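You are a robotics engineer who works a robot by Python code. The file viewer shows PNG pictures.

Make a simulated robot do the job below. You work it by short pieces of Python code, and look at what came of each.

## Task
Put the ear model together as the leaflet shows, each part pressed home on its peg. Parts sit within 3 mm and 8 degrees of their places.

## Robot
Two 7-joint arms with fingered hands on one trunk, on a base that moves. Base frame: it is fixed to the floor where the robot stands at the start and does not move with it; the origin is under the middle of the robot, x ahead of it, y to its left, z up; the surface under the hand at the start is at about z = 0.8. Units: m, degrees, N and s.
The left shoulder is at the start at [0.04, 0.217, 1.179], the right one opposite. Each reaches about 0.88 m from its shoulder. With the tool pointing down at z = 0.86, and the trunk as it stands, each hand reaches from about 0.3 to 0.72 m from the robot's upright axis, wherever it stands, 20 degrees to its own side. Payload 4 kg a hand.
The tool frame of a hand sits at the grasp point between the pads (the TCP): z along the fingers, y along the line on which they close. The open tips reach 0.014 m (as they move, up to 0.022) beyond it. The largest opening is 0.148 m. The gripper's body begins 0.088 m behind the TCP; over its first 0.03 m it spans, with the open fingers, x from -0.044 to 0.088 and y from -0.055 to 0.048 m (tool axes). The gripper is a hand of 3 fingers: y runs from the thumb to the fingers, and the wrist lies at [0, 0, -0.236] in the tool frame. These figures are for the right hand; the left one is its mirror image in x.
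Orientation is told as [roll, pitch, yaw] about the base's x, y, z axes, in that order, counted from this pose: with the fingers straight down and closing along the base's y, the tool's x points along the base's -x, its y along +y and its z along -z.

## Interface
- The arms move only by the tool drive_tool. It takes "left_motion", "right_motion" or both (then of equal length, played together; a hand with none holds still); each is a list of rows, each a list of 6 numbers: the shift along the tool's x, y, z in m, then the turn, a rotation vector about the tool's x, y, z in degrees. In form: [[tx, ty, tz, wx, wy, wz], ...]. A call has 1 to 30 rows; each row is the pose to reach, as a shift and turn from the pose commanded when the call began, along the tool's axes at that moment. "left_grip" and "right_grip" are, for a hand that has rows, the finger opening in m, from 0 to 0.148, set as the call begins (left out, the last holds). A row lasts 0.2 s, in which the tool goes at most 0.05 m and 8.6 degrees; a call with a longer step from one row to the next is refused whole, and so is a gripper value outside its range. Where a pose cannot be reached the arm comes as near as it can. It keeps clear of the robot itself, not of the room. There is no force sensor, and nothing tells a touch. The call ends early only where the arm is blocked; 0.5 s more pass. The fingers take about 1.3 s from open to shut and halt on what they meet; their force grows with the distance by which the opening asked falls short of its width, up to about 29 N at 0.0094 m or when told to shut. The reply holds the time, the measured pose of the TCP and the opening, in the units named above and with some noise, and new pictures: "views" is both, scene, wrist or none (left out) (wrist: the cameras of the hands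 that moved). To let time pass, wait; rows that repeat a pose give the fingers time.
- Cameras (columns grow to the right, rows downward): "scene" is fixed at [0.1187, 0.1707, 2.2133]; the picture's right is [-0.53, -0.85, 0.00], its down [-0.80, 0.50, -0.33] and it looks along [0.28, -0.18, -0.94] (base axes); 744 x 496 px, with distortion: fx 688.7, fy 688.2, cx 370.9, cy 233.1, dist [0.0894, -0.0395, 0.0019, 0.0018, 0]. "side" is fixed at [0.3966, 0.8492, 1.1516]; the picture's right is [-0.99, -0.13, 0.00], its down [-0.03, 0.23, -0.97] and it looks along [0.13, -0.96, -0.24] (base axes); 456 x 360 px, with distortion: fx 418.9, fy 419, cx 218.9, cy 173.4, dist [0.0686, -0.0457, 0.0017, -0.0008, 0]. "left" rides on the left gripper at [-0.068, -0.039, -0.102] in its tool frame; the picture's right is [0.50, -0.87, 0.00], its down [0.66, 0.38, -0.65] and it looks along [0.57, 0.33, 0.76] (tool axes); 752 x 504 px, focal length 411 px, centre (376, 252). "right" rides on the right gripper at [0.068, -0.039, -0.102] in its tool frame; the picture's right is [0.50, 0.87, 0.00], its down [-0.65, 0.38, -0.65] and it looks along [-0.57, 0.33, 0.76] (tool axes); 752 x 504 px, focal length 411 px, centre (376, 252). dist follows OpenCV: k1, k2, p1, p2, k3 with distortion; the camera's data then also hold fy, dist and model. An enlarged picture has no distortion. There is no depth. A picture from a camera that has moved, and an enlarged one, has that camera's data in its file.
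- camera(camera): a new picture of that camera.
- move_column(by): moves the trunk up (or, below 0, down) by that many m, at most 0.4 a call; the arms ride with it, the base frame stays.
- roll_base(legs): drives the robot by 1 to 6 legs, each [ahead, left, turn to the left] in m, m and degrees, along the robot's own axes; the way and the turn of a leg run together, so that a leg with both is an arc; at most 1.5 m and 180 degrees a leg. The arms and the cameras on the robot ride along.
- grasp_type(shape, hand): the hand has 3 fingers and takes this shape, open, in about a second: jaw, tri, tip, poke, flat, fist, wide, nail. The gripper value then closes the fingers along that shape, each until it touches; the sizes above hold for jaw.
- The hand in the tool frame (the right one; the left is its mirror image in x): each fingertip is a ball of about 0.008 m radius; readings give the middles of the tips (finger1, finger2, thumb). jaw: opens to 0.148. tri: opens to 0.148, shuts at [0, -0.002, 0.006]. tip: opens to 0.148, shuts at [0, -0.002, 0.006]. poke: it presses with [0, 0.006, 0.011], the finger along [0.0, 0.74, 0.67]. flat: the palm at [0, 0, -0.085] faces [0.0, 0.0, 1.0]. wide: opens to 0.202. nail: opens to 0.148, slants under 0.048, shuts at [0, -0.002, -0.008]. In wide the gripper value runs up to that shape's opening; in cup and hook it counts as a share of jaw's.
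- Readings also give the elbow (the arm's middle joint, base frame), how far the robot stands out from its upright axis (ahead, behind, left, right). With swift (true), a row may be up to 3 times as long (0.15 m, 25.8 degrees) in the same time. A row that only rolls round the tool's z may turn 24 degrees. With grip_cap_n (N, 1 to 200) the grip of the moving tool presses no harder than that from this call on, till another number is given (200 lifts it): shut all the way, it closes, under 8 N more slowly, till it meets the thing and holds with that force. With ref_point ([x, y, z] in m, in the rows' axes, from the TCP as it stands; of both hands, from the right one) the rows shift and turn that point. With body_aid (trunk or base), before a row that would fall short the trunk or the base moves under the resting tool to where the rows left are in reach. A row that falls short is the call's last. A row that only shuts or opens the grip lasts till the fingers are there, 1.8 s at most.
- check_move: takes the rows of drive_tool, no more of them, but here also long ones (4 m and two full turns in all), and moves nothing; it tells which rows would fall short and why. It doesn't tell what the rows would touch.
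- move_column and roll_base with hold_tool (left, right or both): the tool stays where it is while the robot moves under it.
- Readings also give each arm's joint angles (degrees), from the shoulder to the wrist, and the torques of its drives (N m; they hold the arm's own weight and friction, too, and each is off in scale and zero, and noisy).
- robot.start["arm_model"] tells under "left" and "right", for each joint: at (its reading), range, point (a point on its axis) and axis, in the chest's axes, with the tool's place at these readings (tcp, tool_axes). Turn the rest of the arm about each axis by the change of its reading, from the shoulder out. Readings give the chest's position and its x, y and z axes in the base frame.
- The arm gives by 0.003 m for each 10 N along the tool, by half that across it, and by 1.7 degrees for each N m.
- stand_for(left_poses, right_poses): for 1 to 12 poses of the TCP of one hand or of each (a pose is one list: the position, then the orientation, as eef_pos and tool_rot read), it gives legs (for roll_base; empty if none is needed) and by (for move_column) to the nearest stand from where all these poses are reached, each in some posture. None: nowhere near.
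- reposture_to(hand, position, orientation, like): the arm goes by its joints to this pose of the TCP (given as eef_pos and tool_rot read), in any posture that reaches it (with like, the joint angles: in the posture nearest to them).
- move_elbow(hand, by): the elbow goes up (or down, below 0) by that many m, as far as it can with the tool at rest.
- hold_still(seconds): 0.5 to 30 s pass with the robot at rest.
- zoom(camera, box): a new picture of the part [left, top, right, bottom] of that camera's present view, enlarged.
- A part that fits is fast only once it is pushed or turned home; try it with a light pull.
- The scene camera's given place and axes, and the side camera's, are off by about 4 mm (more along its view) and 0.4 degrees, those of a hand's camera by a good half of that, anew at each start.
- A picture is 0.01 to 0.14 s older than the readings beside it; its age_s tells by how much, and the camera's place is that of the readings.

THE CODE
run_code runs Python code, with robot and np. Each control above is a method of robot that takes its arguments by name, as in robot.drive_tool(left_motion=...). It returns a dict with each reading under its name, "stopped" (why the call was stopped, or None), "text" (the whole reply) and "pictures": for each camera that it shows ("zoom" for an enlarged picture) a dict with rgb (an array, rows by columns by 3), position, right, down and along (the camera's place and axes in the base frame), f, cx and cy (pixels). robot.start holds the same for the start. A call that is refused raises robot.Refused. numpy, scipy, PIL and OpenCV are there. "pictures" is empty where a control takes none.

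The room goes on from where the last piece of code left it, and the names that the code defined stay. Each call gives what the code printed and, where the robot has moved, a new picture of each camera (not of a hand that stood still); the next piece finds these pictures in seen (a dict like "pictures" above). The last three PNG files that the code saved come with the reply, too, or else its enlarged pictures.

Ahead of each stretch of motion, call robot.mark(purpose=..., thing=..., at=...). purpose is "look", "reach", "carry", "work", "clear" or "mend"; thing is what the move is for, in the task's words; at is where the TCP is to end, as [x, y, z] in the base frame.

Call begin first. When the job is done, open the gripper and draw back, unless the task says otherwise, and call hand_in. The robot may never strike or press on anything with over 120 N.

Request:
begin()

```text
The code runs in /workdir/runs/start0.
t: 0.0
left_eef_pos: [0.5067, 0.1124, 1.1054]
left_tool_rot: [0.1, 0.0, 0.1]
left_gripper_width: 0.1479
left_shape: jaw
left_fingertips: [[-0.0707, 0.0411, 0.006], [0.0715, 0.0419, 0.0062], [-0.0004, -0.0818, 0.0057]]
left_joint angles: [111.7, 26.1, -93.4, 90.3, -110.6, 118.2, -65.2]
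left_joint torques: [16.59, -0.39, 6.69, -0.9, -0.04, -0.06, 0.01]
left_elbow: [0.3577, 0.3521, 1.3009]
right_eef_pos: [0.4214, -0.3097, 1.1017]
right_tool_rot: [0.1, 0.2, 0.0]
right_gripper_width: 0.1475
right_shape: jaw
right_fingertips: [[0.071, 0.0408, 0.0062], [-0.0718, 0.0407, 0.0055], [0.0003, -0.0824, 0.0055]]
right_joint angles: [105.8, 58.1, -79.8, 111.4, -126.2, 138.9, 93.7]
right_joint torques: [14.67, -2.6, 6.66, -1.36, -0.1, -0.01, -0.04]
right_elbow: [0.2478, -0.5096, 1.2428]
trunk travel left (down, up): [-0.35, 0.156]
robot x, y, heading: [-0.0016, 0.0002, 0.2]
stands out: [0.601, 0.276, 0.416, 0.583]
chest position: [0.0056, -0.0002, 1.1776]
chest axes: [[1.0, 0.0, -0.0045], [0.0, 1.0, 0.0009], [0.0045, -0.0009, 1.0]]
at 0 s; pictures: scene, right, left, side
```

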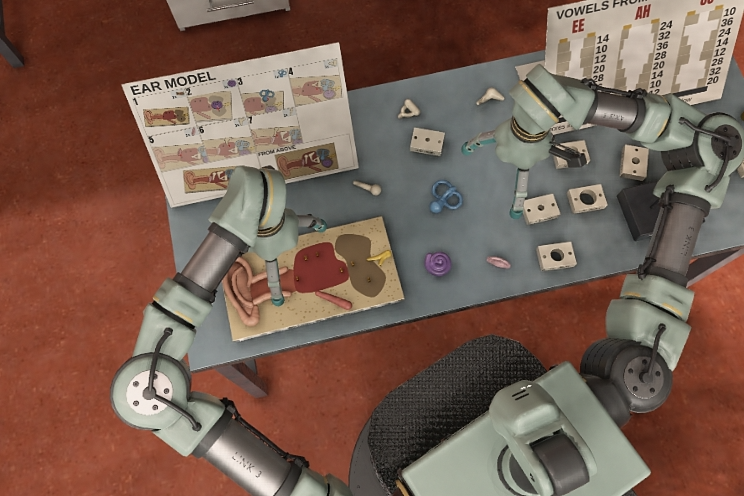

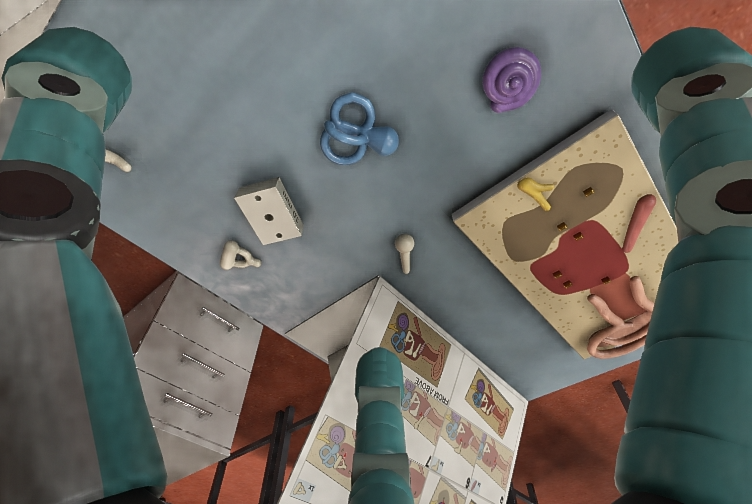

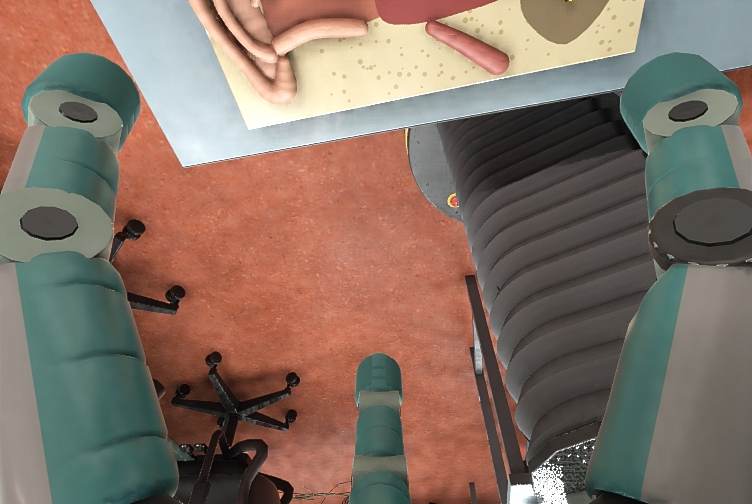

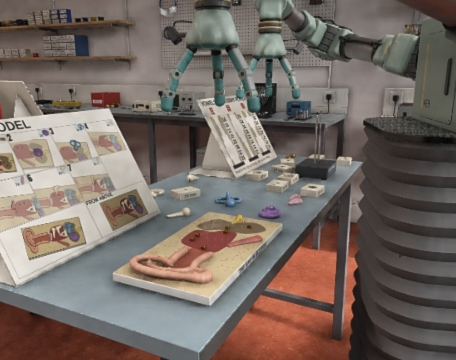

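```python
import numpy as np, cv2
from PIL import Image
print(robot.start.keys())
print(robot.start['arm_model'])
def save(p,name):
    Image.fromarray(np.array(p['rgb'],dtype=np.uint8)).save(name)
r=robot.zoom(camera='scene',box=[115,35,365,215]); print(r['text']); print({k:v for k,v in r['pictures']['zoom'].items() if k!='rgb'}, r['pictures']['zoom']['rgb'].shape)
r=robot.zoom(camera='side',box=[0,100,170,290])
r=robot.zoom(camera='right',box=[270,270,540,504])
```

```text
dict_keys(['stopped', 'text', 't', 'left_eef_pos', 'left_tool_rot', 'left_gripper_width', 'left_shape', 'left_fingertips', 'left_joint angles', 'left_joint torques', 'left_elbow', 'right_eef_pos', 'right_tool_rot', 'right_gripper_width', 'right_shape', 'right_fingertips', 'right_joint angles', 'right_joint torques', 'right_elbow', 'trunk travel left (down, up)', 'robot x, y, heading', 'stands out', 'chest position', 'chest axes', 'pictures', 'arm_model'])
{'left': {'at': [111.65, 26.14, -93.39, 90.34, -110.56, 118.17, -65.18], 'range': [[-66.0, 170.0], [-23.0, 147.0], [-147.0, 147.0], [2.0, 144.0], [-164.0, 164.0], [-164.0, 164.0], [-172.0, 172.0]], 'point': [[0.0347, 0.1475, 0.0008], [0.0347, 0.2177, 0.0008], [0.126, 0.266, 0.0374], [0.3519, 0.3518, 0.1263], [0.4148, 0.285, 0.146], [0.4951, 0.1152, 0.1664], [0.4955, 0.1152, 0.1114]], 'axis': [[0.0, -1.0, 0.0009], [-0.3731, 0.0009, 0.9278], [-0.8329, -0.4409, -0.3346], [0.3483, 0.0523, -0.9359], [-0.4251, 0.8987, -0.108], [0.3588, 0.7867, 0.5023], [-0.0079, 0.0009, 1.0]], 'slides': [False, False, False, False, False, False, False], 'tcp': [0.4969, 0.115, -0.0693], 'tool_axes': [[-1.0, -0.0009, -0.0079], [-0.0009, 1.0, -0.0009], [0.0079, -0.0009, -1.0]]}, 'right': {'at': [105.76, 58.06, -79.84, 111.4, -126.24, 138.9, 93.69], 'range': [[-66.0, 170.0],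 [-23.0, 147.0], [-147.0, 147.0], [2.0, 144.0], [-164.0, 164.0], [-164.0, 164.0], [-172.0, 172.0]], 'point': [[0.0347, -0.1453, 0.0011], [0.0347, -0.2154, 0.0012], [0.0905, -0.3084, 0.0173], [0.2432, -0.5096, 0.0668], [0.3116, -0.457, 0.1036], [0.4092, -0.3069, 0.1637], [0.4096, -0.3069, 0.1087]], 'axis': [[0.0, -1.0, 0.0009], [0.2758, -0.0009, -0.9612], [0.5086, -0.8484, 0.1467], [-0.4154, -0.0925, 0.9049], [0.5166, 0.7948, 0.3184], [-0.0518, 0.8638, -0.5012], [0.0078, -0.0007, -1.0]], 'slides': [False, False, False, False, False, False, False], 'tcp': [0.411, -0.3071, -0.072], 'tool_axes': [[-1.0, 0.0, -0.0078], [0.0, 1.0, -0.0007], [0.0078, -0.0007, -1.0]]}}
2.79 times; it has an f, cx and cy of its own
{'position': array([0.1187, 0.1707, 2.2133]), 'right': array([-0.5316, -0.847 ,  0.    ]), 'down': array([-0.7982,  0.501 , -0.3344]), 'along': array([ 0.2832, -0.1778, -0.9424]), 'f': 1924.1, 'cx': 734.4, 'cy': 550.8, 'age_s': 0.022} (500, 744, 3)
at 0 s; pictures: 002_zoom.png, 003_zoom.png, 004_zoom.png
```

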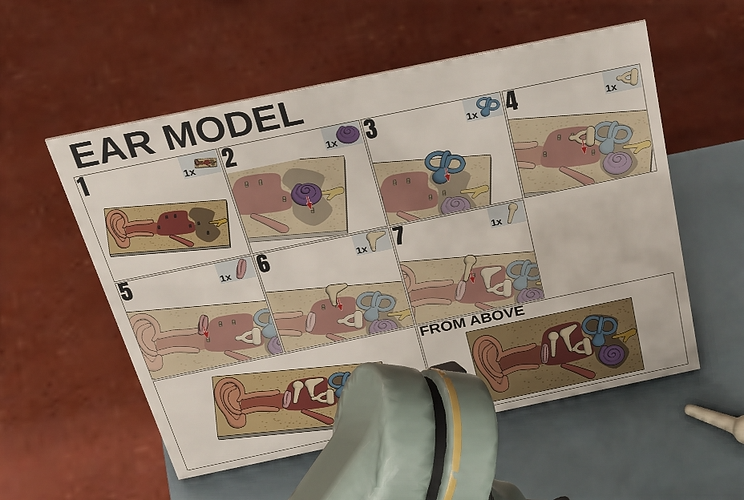

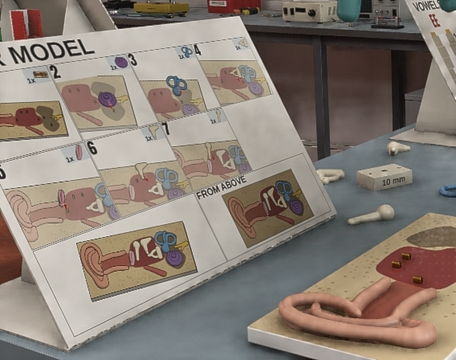

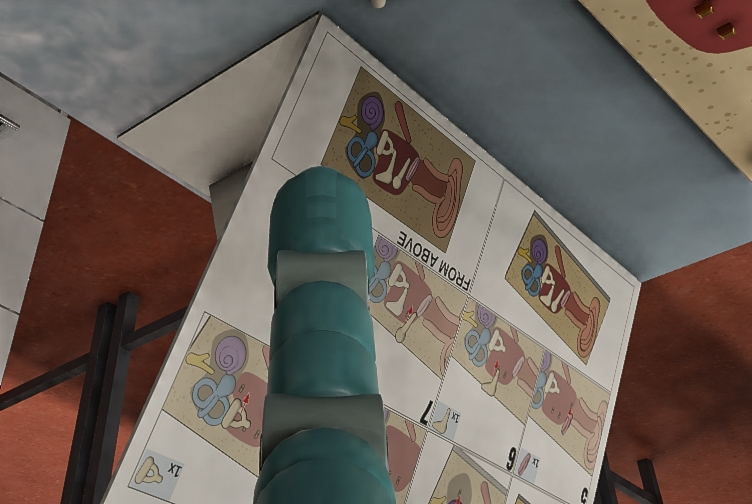

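```python
Z={}
def zoom(cam,box,name=None):
    r=robot.zoom(camera=cam,box=box); p=r['pictures']['zoom']
    if name: Z[name]=p
    return p
zoom('scene',[180,65,305,148],'l1')
zoom('scene',[145,105,270,188],'l2')
zoom('scene',[250,120,360,193],'l3')
```

```text
at 0 s; pictures: 005_zoom.png, 006_zoom.png, 007_zoom.png
```

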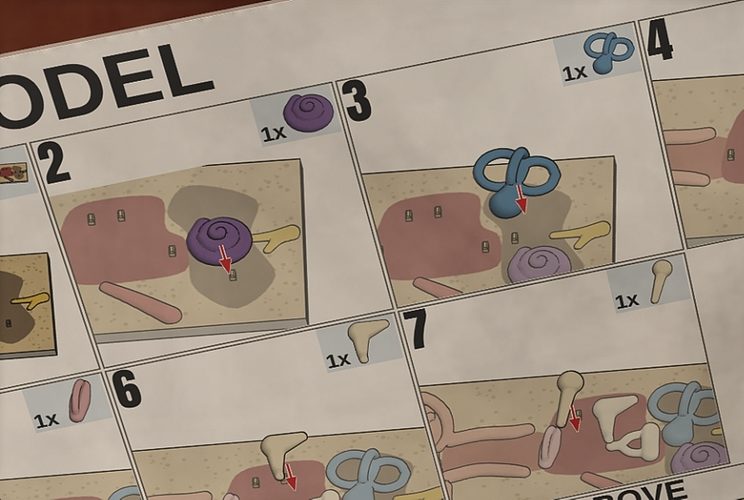

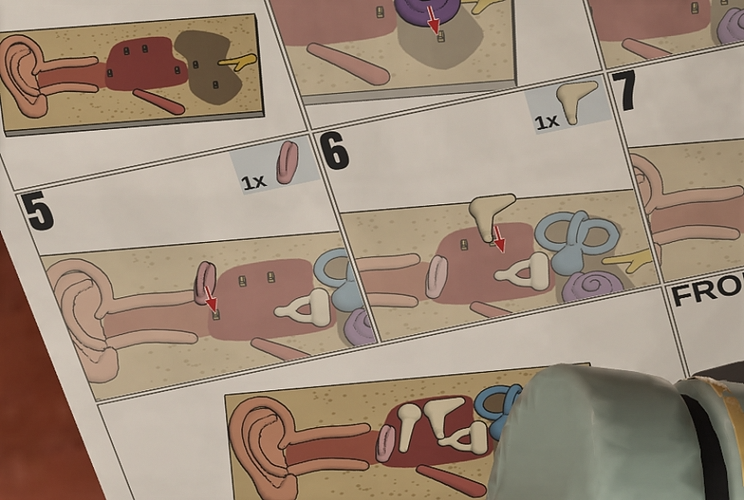

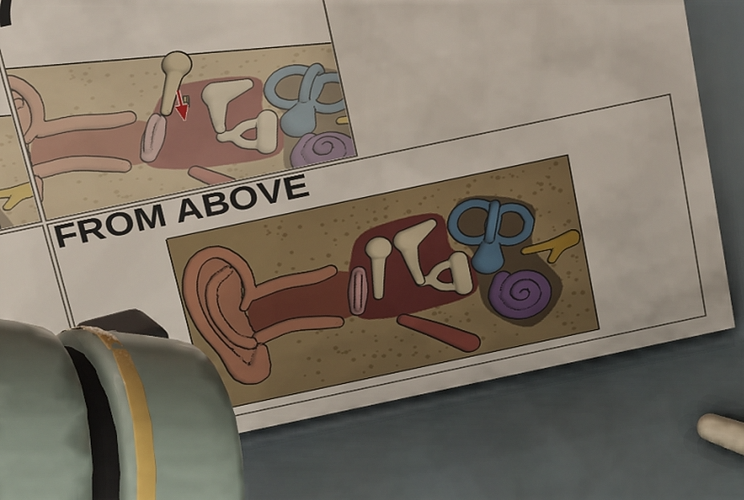

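```python
zoom('scene',[270,210,410,320],'b')
zoom('scene',[410,170,535,290],'p1')
zoom('scene',[345,75,520,205],'p2')
```

```text
at 0 s; pictures: 008_zoom.png, 009_zoom.png, 010_zoom.png
```

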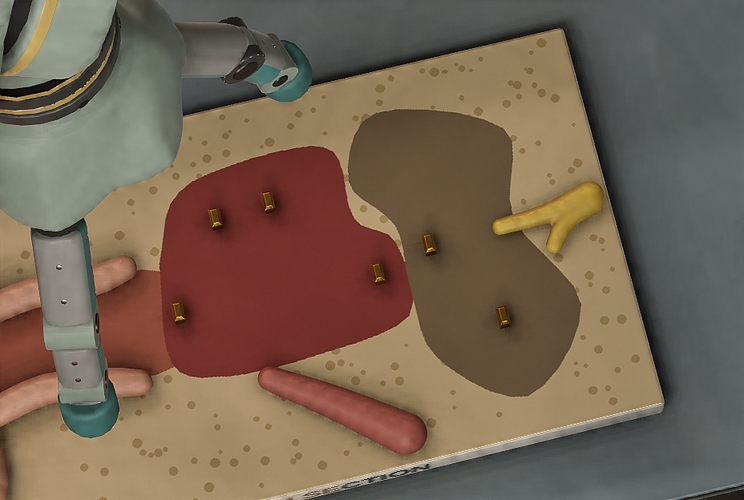

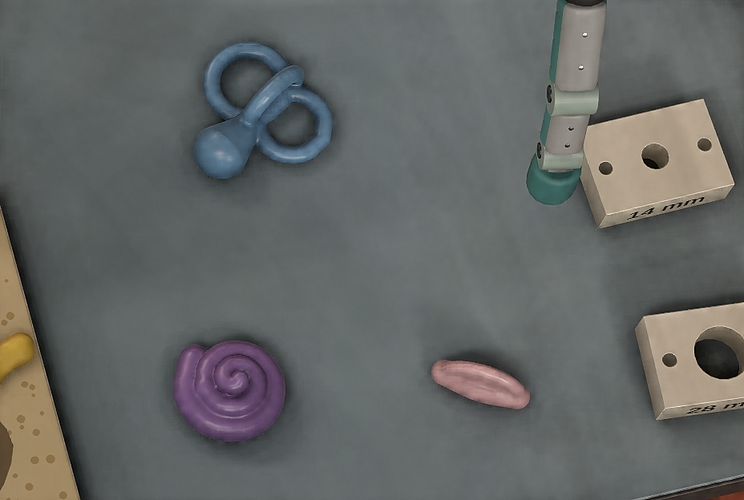

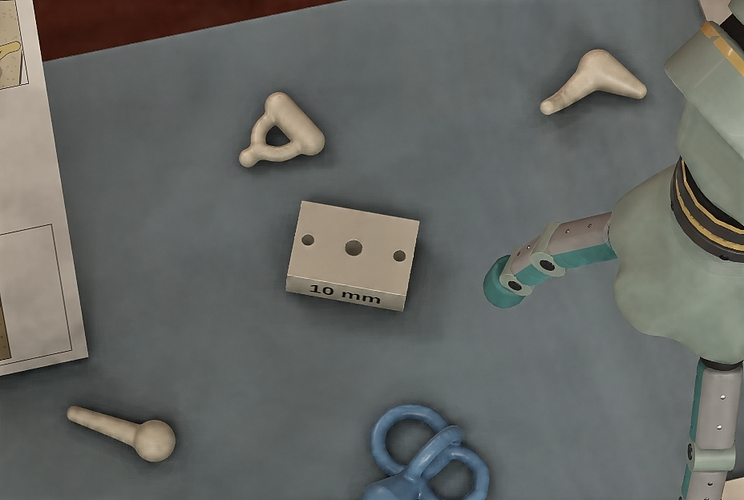

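```python
zoom('right',[490,150,680,310],'rb')
zoom('right',[500,175,625,300],'rb2')
zoom('side',[170,195,290,285],'sb')
```

```text
at 0 s; pictures: 011_zoom.png, 012_zoom.png, 013_zoom.png
```

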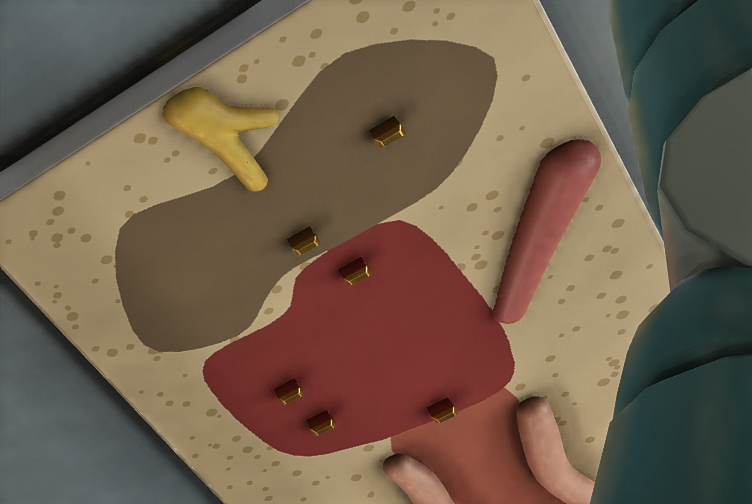

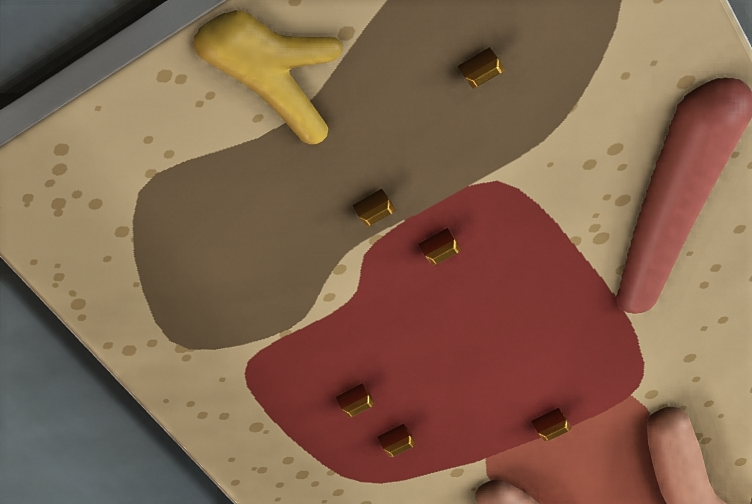

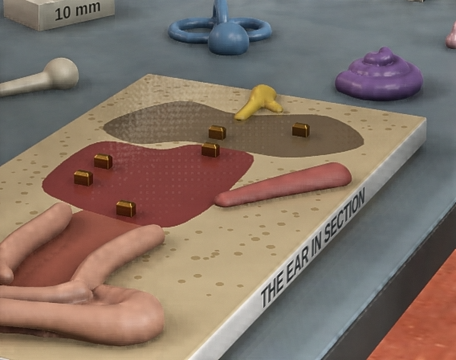

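```python
zoom('right',[455,35,580,120],'rcoch')
zoom('right',[300,85,425,170],'rcan')
zoom('side',[200,170,320,230],'sparts')
```

```text
at 0 s; pictures: 014_zoom.png, 015_zoom.png, 016_zoom.png
```

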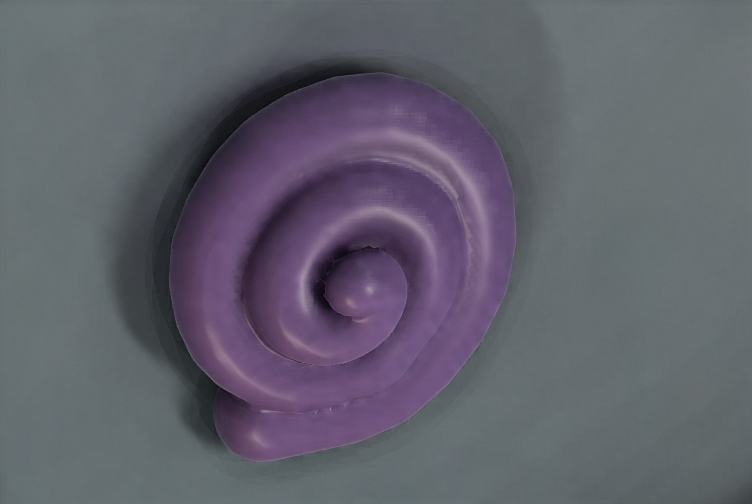

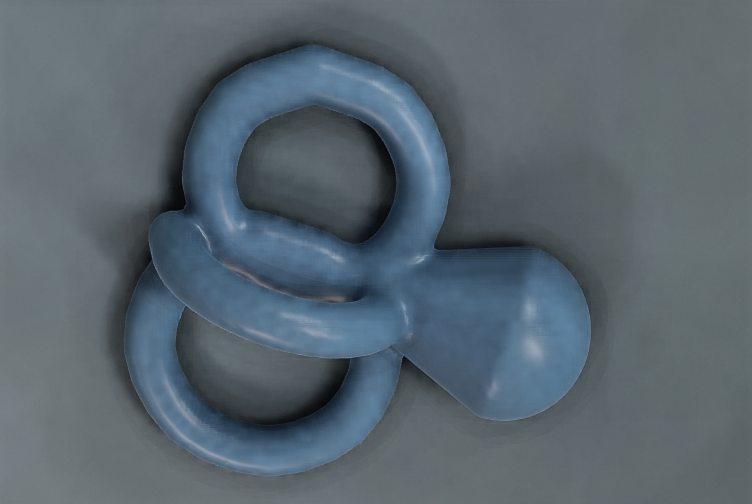

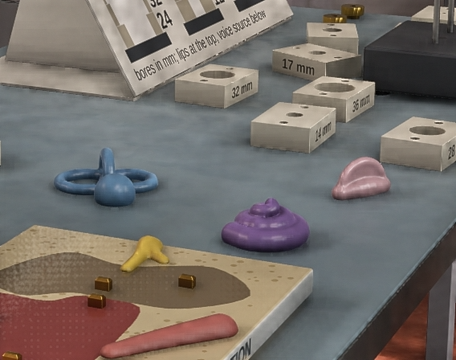

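```python
from scipy.spatial.transform import Rotation as Rot
from scipy.optimize import least_squares
def ray(p,u,v):
    if 'dist' in p and p['dist'] is not None:
        K=np.array([[p['f'],0,p['cx']],[0,p.get('fy',p['f']),p['cy']],[0,0,1.]])
        x,y=cv2.undistortPoints(np.array([[[u,v]]],float),K,np.array(p['dist'],float))[0,0]
    else:
        x=(u-p['cx'])/p['f']; y=(v-p['cy'])/p['f']
    d=np.array(p['along'])+x*np.array(p['right'])+y*np.array(p['down'])
    return np.array(p['position'],float),d/np.linalg.norm(d)
def onz(p,u,v,z):
    o,d=ray(p,u,v); return o+d*(z-o[2])/d[2]
def proj(p,X):
    X=np.atleast_2d(np.array(X,float))-np.array(p['position'])
    z=X@np.array(p['along']); x=X@np.array(p['right'])/z; y=X@np.array(p['down'])/z
    return np.stack([p['cx']+p['f']*x,p['cy']+p['f']*y],-1)
def tri(*obs):
    A=np.zeros((3,3));b=np.zeros(3);rs=[]
    for p,u,v in obs:
        o,d=ray(p,u,v);M=np.eye(3)-np.outer(d,d);A+=M;b+=M@o;rs.append((o,M))
    X=np.linalg.solve(A,b)
    return X,[round(1000*np.linalg.norm(M@(X-o)),1) for o,M in rs]
np.set_printoptions(precision=4,suppress=True,linewidth=160)
pg={'coch':((503,315),(484,75),(301,126)),'can':((430,243),(377,214),(218,128)),'stir':((378,271),(441,253),(211,146)),
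    'anv':((268,200),(357,407),(103,157)),'ham':((215,217),(398,448),(84,173)),'drum':((179,311),(553,431),(126,204))}
for k,(a,b,c) in pg.items():
    print(k,tri((Z['b'],*a),(Z['rb2'],*b),(Z['sb'],*c)),tri((Z['b'],*a),(Z['rb2'],*b)))
print('corner far',tri((Z['b'],562,29),(Z['sb'],149,74)))
print('corner near',tri((Z['b'],663,404),(Z['sb'],426,118)))
print('coch top',tri((Z['p1'],232,378),(Z['rcoch'],366,285),(Z['sparts'],269,203)))
print('can ball',tri((Z['p1'],221,152),(Z['rcan'],505,335),(Z['sparts'],115,190)))
for k in ['b','rb2','sb']: print({kk:v for kk,v in Z[k].items() if kk!='rgb'})
zoom('right',[345,215,470,300],'rham')
zoom('right',[180,210,305,295],'rstir')
zoom('side',[140,165,230,225],'sp2')
```

```text
coch (array([ 0.4479, -0.0293,  0.8238]), [np.float64(5.6), np.float64(3.8), np.float64(4.2)]) (array([ 0.4472, -0.032 ,  0.8328]), [np.float64(2.5), np.float64(2.5)])
can (array([ 0.4954, -0.019 ,  0.824 ]), [np.float64(5.4), np.float64(3.7), np.float64(4.2)]) (array([ 0.4942, -0.0216,  0.8326]), [np.float64(2.4), np.float64(2.4)])
stir (array([0.4965, 0.0083, 0.8237]), [np.float64(5.6), np.float64(3.8), np.float64(4.5)]) (array([0.4955, 0.0055, 0.8321]), [np.float64(2.6), np.float64(2.6)])
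anv (array([0.5534, 0.0337, 0.824 ]), [np.float64(5.1), np.float64(3.7), np.float64(4.3)]) (array([0.552 , 0.031 , 0.8319]), [np.float64(2.4), np.float64(2.4)])
ham (array([0.5594, 0.0586, 0.8245]), [np.float64(4.9), np.float64(3.6), np.float64(4.5)]) (array([0.5582, 0.0559, 0.832 ]), [np.float64(2.1), np.float64(2.1)])
drum (array([0.5295, 0.0957, 0.8243]), [np.float64(4.9), np.float64(3.9), np.float64(4.2)]) (array([0.5281, 0.0924, 0.8322]), [np.float64(2.0), np.float64(2.0)])
corner far (array([ 0.5557, -0.1342,  0.8125]), [np.float64(3.9), np.float64(3.9)])
corner near (array([ 0.3762, -0.0743,  0.8126]), [np.float64(3.5), np.float64(3.5)])
coch top (array([ 0.4023, -0.1766,  0.8221]), [np.float64(6.7), np.float64(4.3), np.float64(3.2)])
can ball (array([ 0.5144, -0.2461,  0.8044]), [np.float64(5.0), np.float64(2.3), np.float64(3.9)])
{'position': array([0.1187, 0.1707, 2.2133]), 'right': array([-0.5316, -0.847 ,  0.    ]), 'down': array([-0.7982,  0.501 , -0.3344]), 'along': array([ 0.2832, -0.1778, -0.9424]), 'f': 3135.7, 'cx': 512.3, 'cy': 105.2, 'age_s': 0.022}
{'position': array([ 0.3521, -0.3482,  1.203 ]), 'right': array([-0.5004,  0.8658,  0.0019]), 'down': array([0.6561, 0.3777, 0.6534]), 'along': array([ 0.5649,  0.3282, -0.7571]), 'f': 1657.1, 'cx': -376.0, 'cy': 310.5, 'age_s': 0.039}
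{'position': array([0.3966, 0.8492, 1.1516]), 'right': array([-0.9912, -0.1321,  0.    ]), 'down': array([-0.0311,  0.2334, -0.9719]), 'along': array([ 0.1284, -0.9634, -0.2355]), 'f': 1594.7, 'cx': 185.7, 'cy': -72.4, 'age_s': 0.051}
at 0 s; pictures: 017_zoom.png, 018_zoom.png, 019_zoom.png
```

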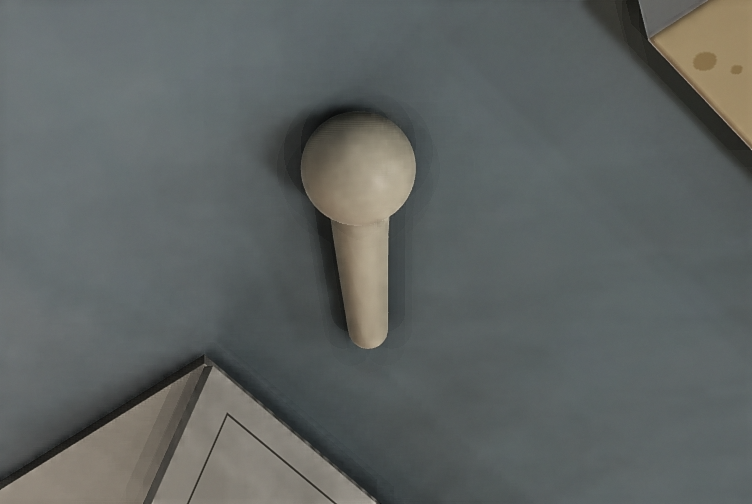

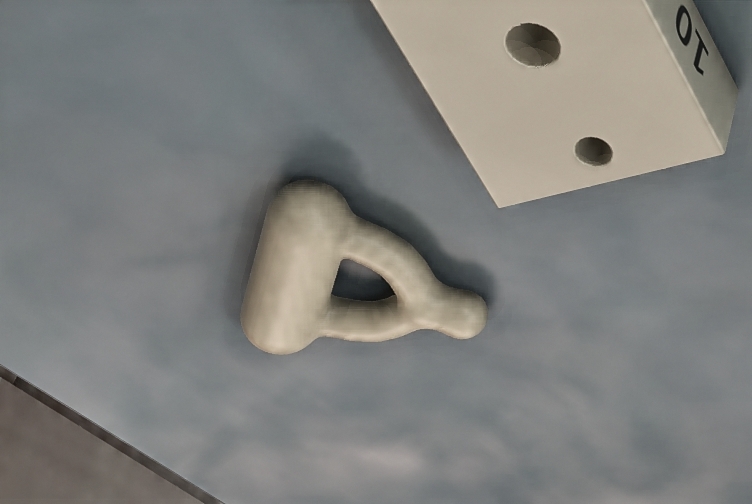

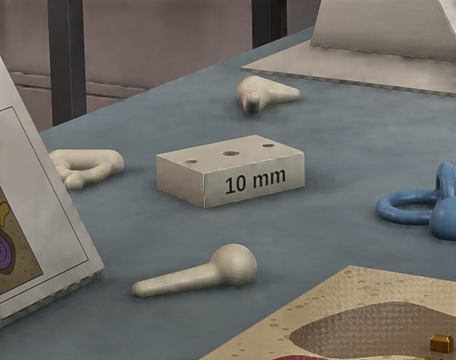

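```python
import pickle
S0=robot.start['pictures']
for k,p in S0.items(): print(k,{kk:v for kk,v in p.items() if kk!='rgb'})
def tiles(cam,box,w,h,ov=0.15):
    l,t,r,b=box; out=[]
    nx=max(1,int(np.ceil((r-l-w*ov)/(w*(1-ov))))); ny=max(1,int(np.ceil((b-t-h*ov)/(h*(1-ov)))))
    for y in (np.linspace(t,b-h,ny) if ny>1 else [t]):
        for x in (np.linspace(l,r-w,nx) if nx>1 else [l]):
            out.append(zoom(cam,[int(x),int(y),int(x)+w,int(y)+h]))
    return out
T0={}
T0['scene']=tiles('scene',[215,205,415,350],124,83)
T0['right']=tiles('right',[440,100,690,370],125,84)
T0['left']=tiles('left',[180,0,660,140],188,126)
T0['side']=tiles('side',[105,200,290,315],76,60)
for k,v in T0.items(): print(k,len(v),v[0]['f'],np.std([p['position'] for p in v],0),np.std([p['along'] for p in v],0))
ang=np.radians(-18.45)
Bv=np.array([np.cos(ang),np.sin(ang),0]);Bu=np.array([np.sin(ang),-np.cos(ang),0]);B0=np.array([0.3762,-0.0743,0.816])
def ortho(ps,O,U,V,ur,vr,res):
    us=np.arange(ur[0],ur[1],res);vs=np.arange(vr[1],vr[0],-res)
    uu,vv=np.meshgrid(us,vs);X=O+uu[...,None]*U+vv[...,None]*V
    acc=np.zeros(uu.shape+(3,));W=np.zeros(uu.shape)
    if isinstance(ps,dict): ps=[ps]
    for p in ps:
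        q=proj(p,X.reshape(-1,3)).reshape(uu.shape+(2,)).astype(np.float32)
        h,w=p['rgb'].shape[:2]
        wt=np.clip(np.minimum(np.minimum(q[...,0],w-1-q[...,0]),np.minimum(q[...,1],h-1-q[...,1])),0,40)
        im=cv2.remap(np.asarray(p['rgb'],np.uint8),q[...,0],q[...,1],cv2.INTER_CUBIC)
        acc+=im*wt[...,None];W+=wt
    return (acc/np.maximum(W,1e-6)[...,None]).clip(0,255).astype(np.uint8)
O={k:ortho(v,B0,Bu,Bv,(-0.36,0.02),(-0.02,0.21),0.0003) for k,v in T0.items()}
Image.fromarray(O['scene']).save('o_scene.png');Image.fromarray(O['right']).save('o_right.png');Image.fromarray(np.vstack([O['left'][380:],O['side']])).save('o_left.png')
```

```text
scene {'position': array([0.1187, 0.1707, 2.2133]), 'right': array([-0.5316, -0.847 ,  0.    ]), 'down': array([-0.7982,  0.501 , -0.3344]), 'along': array([ 0.2832, -0.1778, -0.9424]), 'f': 688.7, 'cx': 370.9, 'cy': 233.1, 'fy': 688.2, 'dist': array([ 0.0894, -0.0395,  0.0019,  0.0018,  0.    ]), 'model': 'radial', 'age_s': 0.022}
right {'position': array([ 0.3521, -0.3482,  1.203 ]), 'right': array([-0.5004,  0.8658,  0.0019]), 'down': array([0.6561, 0.3777, 0.6534]), 'along': array([ 0.5649,  0.3282, -0.7571]), 'f': 411.0, 'cx': 376.0, 'cy': 252.0, 'age_s': 0.039}
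left {'position': array([0.5762, 0.0726, 1.2065]), 'right': array([-0.5002, -0.8659,  0.0002]), 'down': array([-0.6542,  0.3781,  0.6551]), 'along': array([-0.5673,  0.3275, -0.7556]), 'f': 411.0, 'cx': 376.0, 'cy': 252.0, 'age_s': 0.049}
side {'position': array([0.3966, 0.8492, 1.1516]), 'right': array([-0.9912, -0.1321,  0.    ]), 'down': array([-0.0311,  0.2334, -0.9719]), 'along': array([ 0.1284, -0.9634, -0.2355]), 'f': 418.9, 'cx': 218.9, 'cy': 173.4, 'fy': 419.0, 'dist': array([ 0.0686, -0.0457,  0.0017, -0.0008,  0.    ]), 'model': 'radial', 'age_s': 0.051}
scene 4 4148.4 [0. 0. 0.] [0. 0. 0.]
right 12 2465.9 [0. 0. 0.] [0. 0. 0.]
left 6 1644.0 [0. 0. 0.] [0. 0. 0.]
side 9 2522.5 [0. 0. 0.] [0. 0. 0.]
at 0 s; pictures: o_scene.png, o_right.png, o_left.png
```

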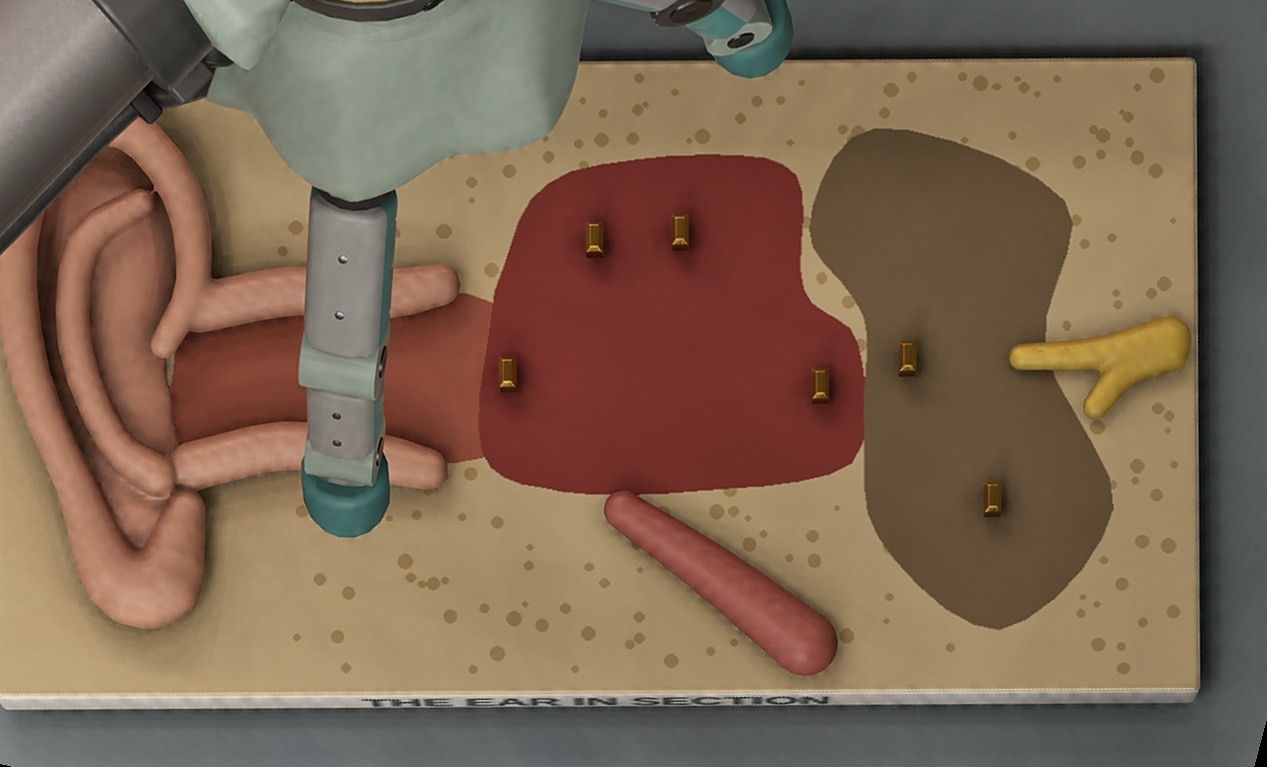

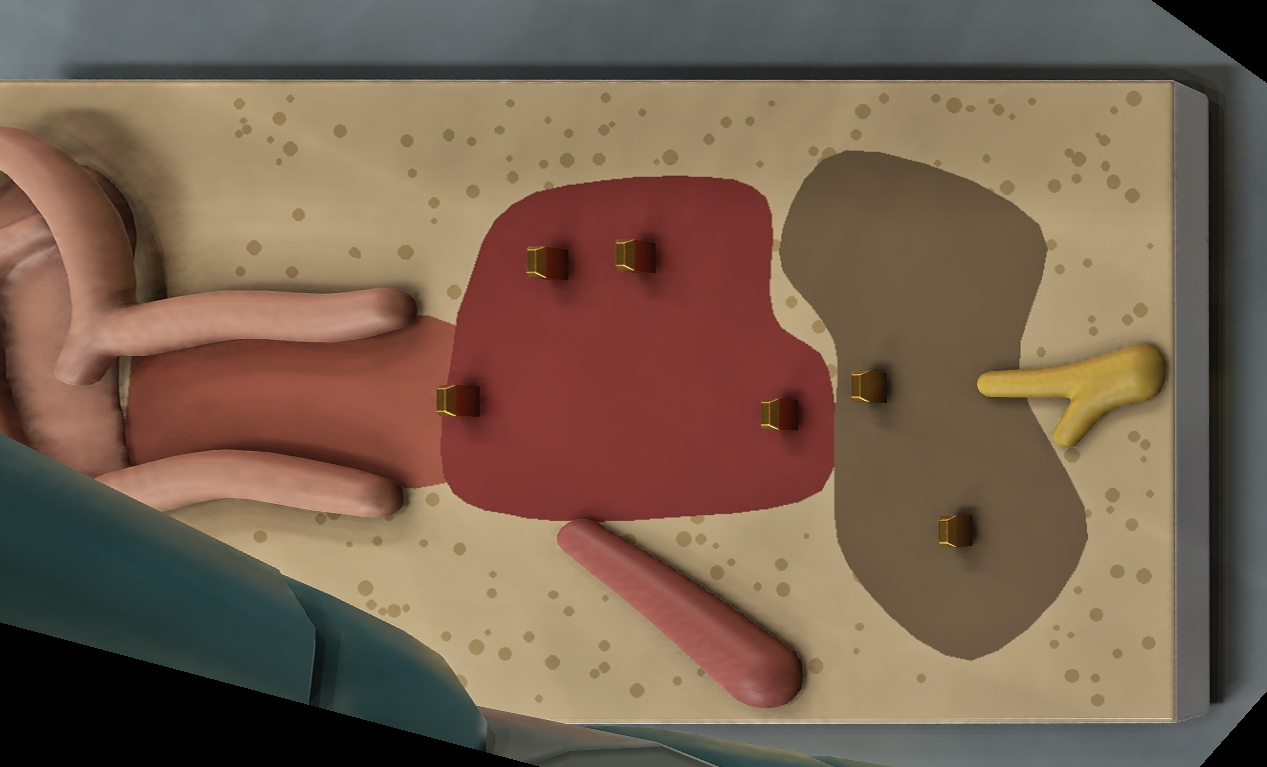

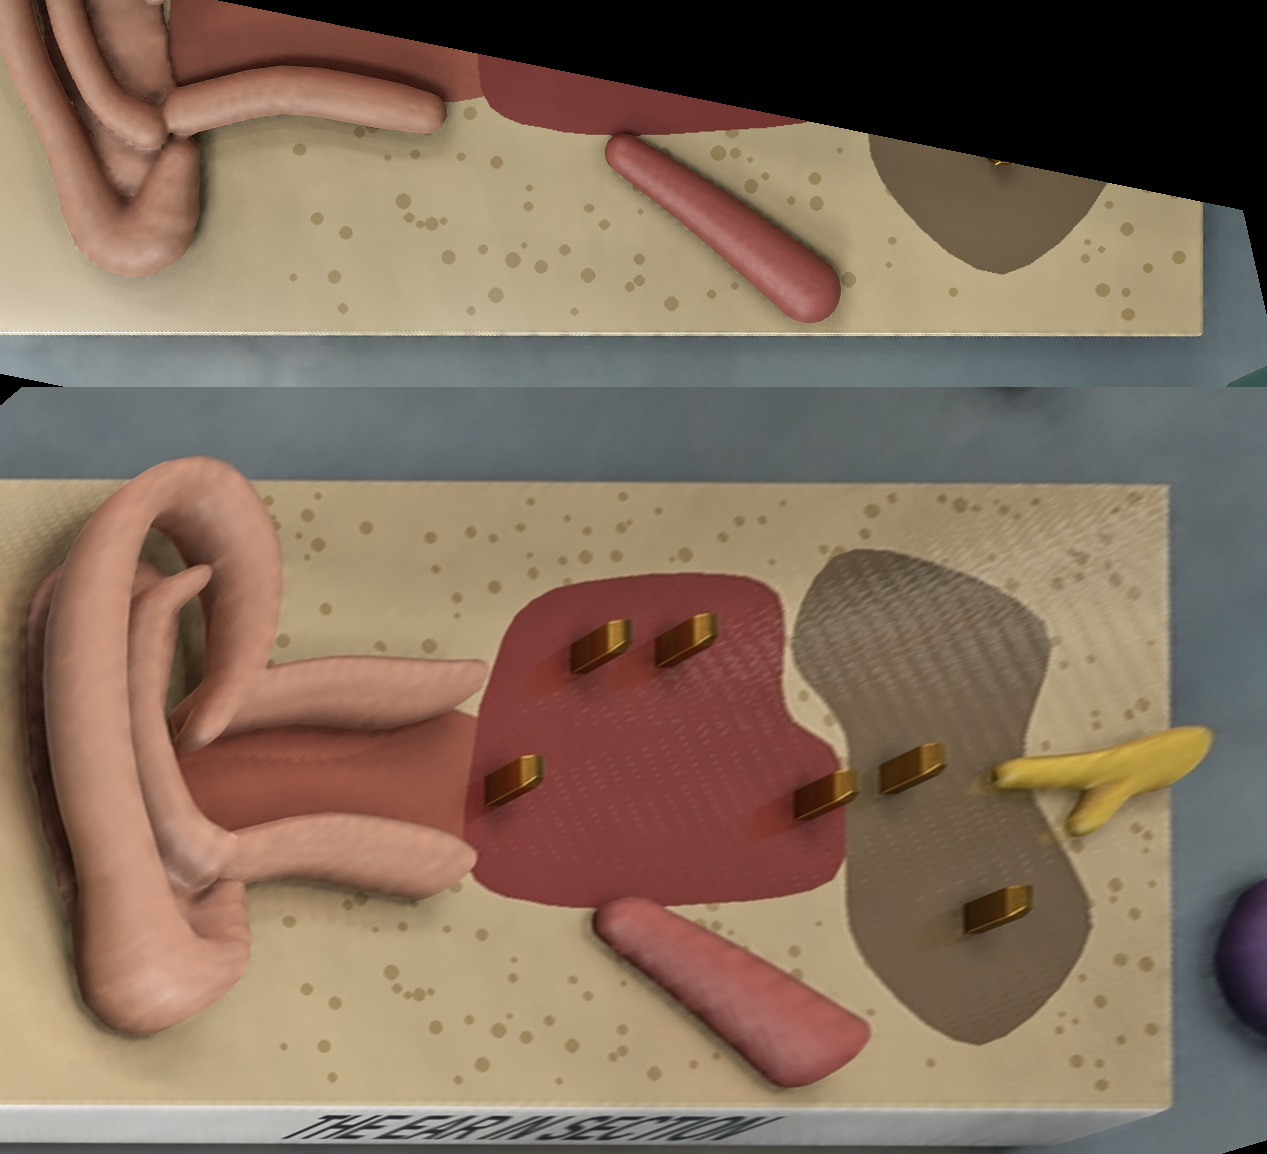

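```python
from scipy import ndimage as ndi
from scipy.spatial import cKDTree
def dots(im,res):
    f=cv2.GaussianBlur(im.astype(np.float32),(0,0),0.00025/res)
    g=f[...,2]+f[...,1]*0.5
    k=int(0.009/res)|1
    bg=cv2.morphologyEx(g,cv2.MORPH_CLOSE,cv2.getStructuringElement(cv2.MORPH_ELLIPSE,(k,k)))
    d=(bg-g)/np.maximum(bg,1)
    tan=(f[...,0]>f[...,2]*1.12)&(f[...,1]>f[...,0]*0.74)&(f[...,1]<f[...,0]*1.02)&(f[...,0]>60)
    lab,n=ndi.label(d>0.11); out=[]
    for i,s in enumerate(ndi.find_objects(lab)):
        m=lab[s]==i+1; a=m.sum()*res*res*1e6
        if a<1.3 or a>24: continue
        s2=tuple(slice(max(0,x.start-int(0.001/res)),x.stop+int(0.001/res)) for x in s)
        if tan[s2].mean()<0.98: continue
        mm=ndi.binary_dilation(lab[s2]==i+1,iterations=1); dd=d[s2]*mm; pk=np.percentile(dd[lab[s2]==i+1],80)
        w=np.clip((dd/pk-0.35)/0.3,0,1)
        yy,xx=np.mgrid[s2[0].start:s2[0].start+w.shape[0],s2[1].start:s2[1].start+w.shape[1]]
        cx=(w*xx).sum()/w.sum();cy=(w*yy).sum()/w.sum()
        C=np.cov(np.stack([xx.ravel(),yy.ravel()]),aweights=w.ravel()+1e-9);e=np.linalg.eigvalsh(C)
        if e[1]>1.6*e[0]: continue
        out.append((cx,cy,np.sqrt(w.sum()/np.pi)*res))
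    return np.array(out).reshape(-1,3)
UR=(-0.38,0.02);VR=(-0.02,0.21);RES=0.0002
def viewdots(ps,O_=None,U_=None,V_=None):
    O_=B0 if O_ is None else O_;U_=Bu if U_ is None else U_;V_=Bv if V_ is None else V_
    im=ortho(ps,O_,U_,V_,UR,VR,RES);d=dots(im,RES)
    uv=np.stack([UR[0]+d[:,0]*RES,VR[1]-d[:,1]*RES],-1)
    X=O_+uv[:,:1]*U_+uv[:,1:]*V_
    return uv,X,d[:,2],im
def match(uv,r,ref,rr,tol=0.0005,span=0.02):
    dif=(ref[None]-uv[:,None]).reshape(-1,2);ok=(np.abs(rr[None]-r[:,None])<0.00035).ravel()&(np.linalg.norm(dif,axis=1)<span)
    dif=dif[ok];t=cKDTree(dif);c=np.array([len(x) for x in t.query_ball_point(dif,0.0013)]);s=dif[c.argmax()]
    cur=uv+s;T=cKDTree(ref)
    for th in [0.002,0.0015,0.001,tol,tol]:
        dd,j=T.query(cur);m=(dd<th)&(np.abs(rr[j]-r)<0.0004)
        if m.sum()<5: break
        A=np.c_[uv,np.ones(len(uv))]
        if m.sum()>25:
            H,_=cv2.findHomography(uv[m]*1000,ref[j[m]]*1000,cv2.RANSAC,th*500);cur=cv2.perspectiveTransform(uv[None]*1000,H)[0]/1000
        else:
            cur=A@np.linalg.lstsq(A[m],ref[j[m]],rcond=None)[0]
    dd,j=T.query(cur);m=(dd<tol)
    return np.where(m)[0],j[m],cur,np.median(dd[m])
D0={k:viewdots(v) for k,v in T0.items()}
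ref=D0['right'][0].copy();rr=D0['right'][2].copy()
M0={}
for k in ['right','scene','left','side']:
    i,j,cur,md=match(D0[k][0],D0[k][2],ref,rr,0.0005 if k!='side' else 0.0008);print(k,len(D0[k][0]),len(i),md)
    M0[k]=(i,j)
```

```text
right 128 128 5.551115123125783e-17
scene 112 103 2.3003901825260783e-05
left 55 46 1.4182559115504364e-05
side 110 97 7.347083118224436e-05
at 0 s; pictures: none, as the robot has not moved
```

```python
def camR(p): 
    M=np.stack([p['right'],p['down'],p['along']],1).astype(float);u,_,vt=np.linalg.svd(M);return u@vt
def normxy(p,X):
    q=proj(p,X);return (q-[p['cx'],p['cy']])/p['f']
OBS0={k:(M0[k][1],normxy(T0[k][0],D0[k][1][M0[k][0]])) for k in M0}
cams=['right','scene','left','side'];sig={'right':(.0022,.25),'left':(.0022,.25),'scene':(.004,.4),'side':(.004,.4)}
N=len(ref)
def unpack(x):
    z=x[0];c={k:x[1+6*i:7+6*i] for i,k in enumerate(cams)};P=x[25:].reshape(-1,2);return z,c,P
def corrected(p,c):
    R=camR(p);return np.array(p['position'])+R@c[:3],R@Rot.from_rotvec(c[3:]).as_matrix()
def res(x):
    z,c,P=unpack(x);X=B0+P[:,:1]*Bu+P[:,1:]*Bv;X[:,2]=z;r=[]
    for k in cams:
        o,R=corrected(T0[k][0],c[k]);j,xy=OBS0[k];Y=(X[j]-o)@R
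        e=(Y[:,:2]/Y[:,2:]-xy)*T0[k][0]['f']/0.2
        r.append((e/np.sqrt(1+(e/3)**2)**0.5).ravel());r.append(c[k][:3]/sig[k][0]*[1,1,.6]);r.append(np.degrees(c[k][3:])/sig[k][1])
    return np.concatenate(r)
x0=np.r_[0.816,np.zeros(24),ref.ravel()]
s=least_squares(res,x0,x_scale=1e-3)
z,c0,P=unpack(s.x);print(z,s.cost,len(s.fun));cov=np.linalg.inv(s.jac.T@s.jac);print('sd z',np.sqrt(cov[0,0]))
for k in cams: print(k,c0[k][:3]*1000,np.degrees(c0[k][3:]))
def fix(p,c):
    o,R=corrected(p,c);q=dict(p);q.update(position=o,right=R[:,0],down=R[:,1],along=R[:,2]);return q
B0[2]=z
O={k:ortho([fix(p,c0[k]) for p in v],B0,Bu,Bv,UR,VR,RES) for k,v in T0.items()}
def edge(im,axis,rng,span):
    g=im.astype(float)[...,0]-im.astype(float)[...,2]; out=[]
    for t in span:
        pr=g[rng[0]:rng[1],t-5:t+5].mean(1) if axis==0 else g[t-5:t+5,rng[0]:rng[1]].mean(0)
        d=np.abs(np.gradient(pr));k=d.argmax();sl=slice(max(k-3,0),k+4);out.append((t,rng[0]+(np.arange(len(d))[sl]*d[sl]).sum()/d[sl].sum()))
    return np.array(out)
e=edge(O['right'],0,(60,140),range(500,1800,200));print('far',np.c_[UR[0]+e[:,0]*RES,VR[1]-e[:,1]*RES])
e=edge(O['left'],0,(1020,1100),range(200,1800,300));print('near',np.c_[UR[0]+e[:,0]*RES,VR[1]-e[:,1]*RES])
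e=edge(O['right'],1,(1840,1930),range(150,1000,200));print('right',np.c_[UR[0]+e[:,1]*RES,VR[1]-e[:,0]*RES])
e=edge(O['left'],1,(20,130),range(900,1030,40));print('left',np.c_[UR[0]+e[:,1]*RES,VR[1]-e[:,0]*RES])
```

```text
0.8202777359151389 33.38009329135704 772
sd z 0.002197592518014456
right [-1.7035  0.7424  2.543 ] [ 0.2429 -0.1218  0.0286]
scene [ 0.5456  5.9623 -1.0034] [0.0592 0.0132 0.3896]
left [-0.3694  0.0346  1.0537] [ 0.0878 -0.0212 -0.0188]
side [ 0.829  -3.5611  0.5925] [ 0.1594 -0.1011  0.1155]
far [[-0.28    0.1866]
 [-0.24    0.1865]
 [-0.2     0.1865]
 [-0.16    0.1864]
 [-0.12    0.1864]
 [-0.08    0.1863]
 [-0.04    0.1863]]
near [[-0.34   -0.0023]
 [-0.28   -0.0025]
 [-0.22   -0.0026]
 [-0.16   -0.0026]
 [-0.1    -0.0027]
 [-0.04   -0.0027]]
right [[-0.0018  0.18  ]
 [-0.0018  0.14  ]
 [-0.0018  0.1   ]
 [-0.0019  0.06  ]
 [-0.0019  0.02  ]]
left [[-0.3616  0.03  ]
 [-0.3616  0.022 ]
 [-0.3616  0.014 ]
 [-0.3617  0.006 ]]
at 0 s; pictures: none, as the robot has not moved
```

```python
da=-0.0003/0.26
Cc=B0+Bu*(-0.1817)+Bv*0.0919
Bu2=Bu*np.cos(da)+Bv*np.sin(da);Bv2=-Bu*np.sin(da)+Bv*np.cos(da)
Xd=B0+P[:,:1]*Bu+P[:,1:]*Bv
MAP=np.c_[(Xd-Cc)@Bu2,(Xd-Cc)@Bv2];MAPR=rr.copy()
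RB=np.stack([Bu2,Bv2,[0,0,1.]],1);TB=Cc.copy()
print(TB,np.degrees(np.arctan2(RB[1,0],RB[0,0])))
def toB(p,RB_=None,TB_=None):
    RB_=RB if RB_ is None else RB_;TB_=TB if TB_ is None else TB_
    q=dict(p);q.update(position=(np.array(p['position'])-TB_)@RB_,right=np.array(p['right'])@RB_,down=np.array(p['down'])@RB_,along=np.array(p['along'])@RB_);return q
VB={k:[toB(fix(p,c0[k])) for p in v] for k,v in T0.items()}
ex,ey,ez=np.eye(3)
PEG={}
for k,(a,b,c) in pg.items():
    X,e=tri((toB(fix(Z['b'],c0['scene'])),*a),(toB(fix(Z['rb2'],c0['right'])),*b),(toB(fix(Z['sb'],c0['side'])),*c));PEG[k]=X;print(k,X*1000,e)
rows=[]
for cam in ['scene','right','side']:
    row=[]
    for k,X in PEG.items():
        im=ortho(VB[cam],np.array([X[0],X[1],0.007]),ex,ey,(-0.01,0.00999),(-0.00999,0.01),0.0001).copy()
        im=np.clip(im*1.6,0,255).astype(np.uint8)
        cv2.drawMarker(im,(100,100),(0,255,255),cv2.MARKER_CROSS,10,1);row.append(im)
    rows.append(np.hstack(row))
Image.fromarray(np.vstack(rows)).save('pegs.png')
LF={}
LF['scene']=zoom('scene',[245,118,369,201]);LF['right']=zoom('right',[350,300,475,384]);LF['side']=zoom('side',[85,180,161,240])
LF['right']=zoom('right',[345,297,485,391])
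def rectify(p,quad,S=3.4,m=15):
    dst=np.float32([[m,m],[360+m,m],[360+m,189+m],[m,189+m]])*S
    H=cv2.getPerspectiveTransform(np.float32(quad),dst)
    return cv2.warpPerspective(np.asarray(p['rgb'],np.uint8),H,(int((360+2*m)*S),int((189+2*m)*S)),flags=cv2.INTER_CUBIC),H
save(LF['scene'],'lf_scene.png');save(LF['right'],'lf_right.png')
```

```text
[0.5209 0.069  0.8203] -108.51611051482278
coch [117.9666 -37.9674   5.6024] [np.float64(0.1), np.float64(0.4), np.float64(0.3)]
can [93.4259  3.7938  5.8556] [np.float64(0.3), np.float64(0.4), np.float64(0.2)]
stir [67.1795 -3.7419  5.3146] [np.float64(0.2), np.float64(0.4), np.float64(0.5)]
anv [25.3806 42.2851  5.5271] [np.float64(0.1), np.float64(0.3), np.float64(0.1)]
ham [-0.0945 40.1754  5.8174] [np.float64(0.2), np.float64(0.6), np.float64(0.4)]
drum [-25.9212   0.19     5.4153] [np.float64(0.4), np.float64(0.5), np.float64(0.2)]
at 0 s; pictures: pegs.png, lf_scene.png, lf_right.png
```

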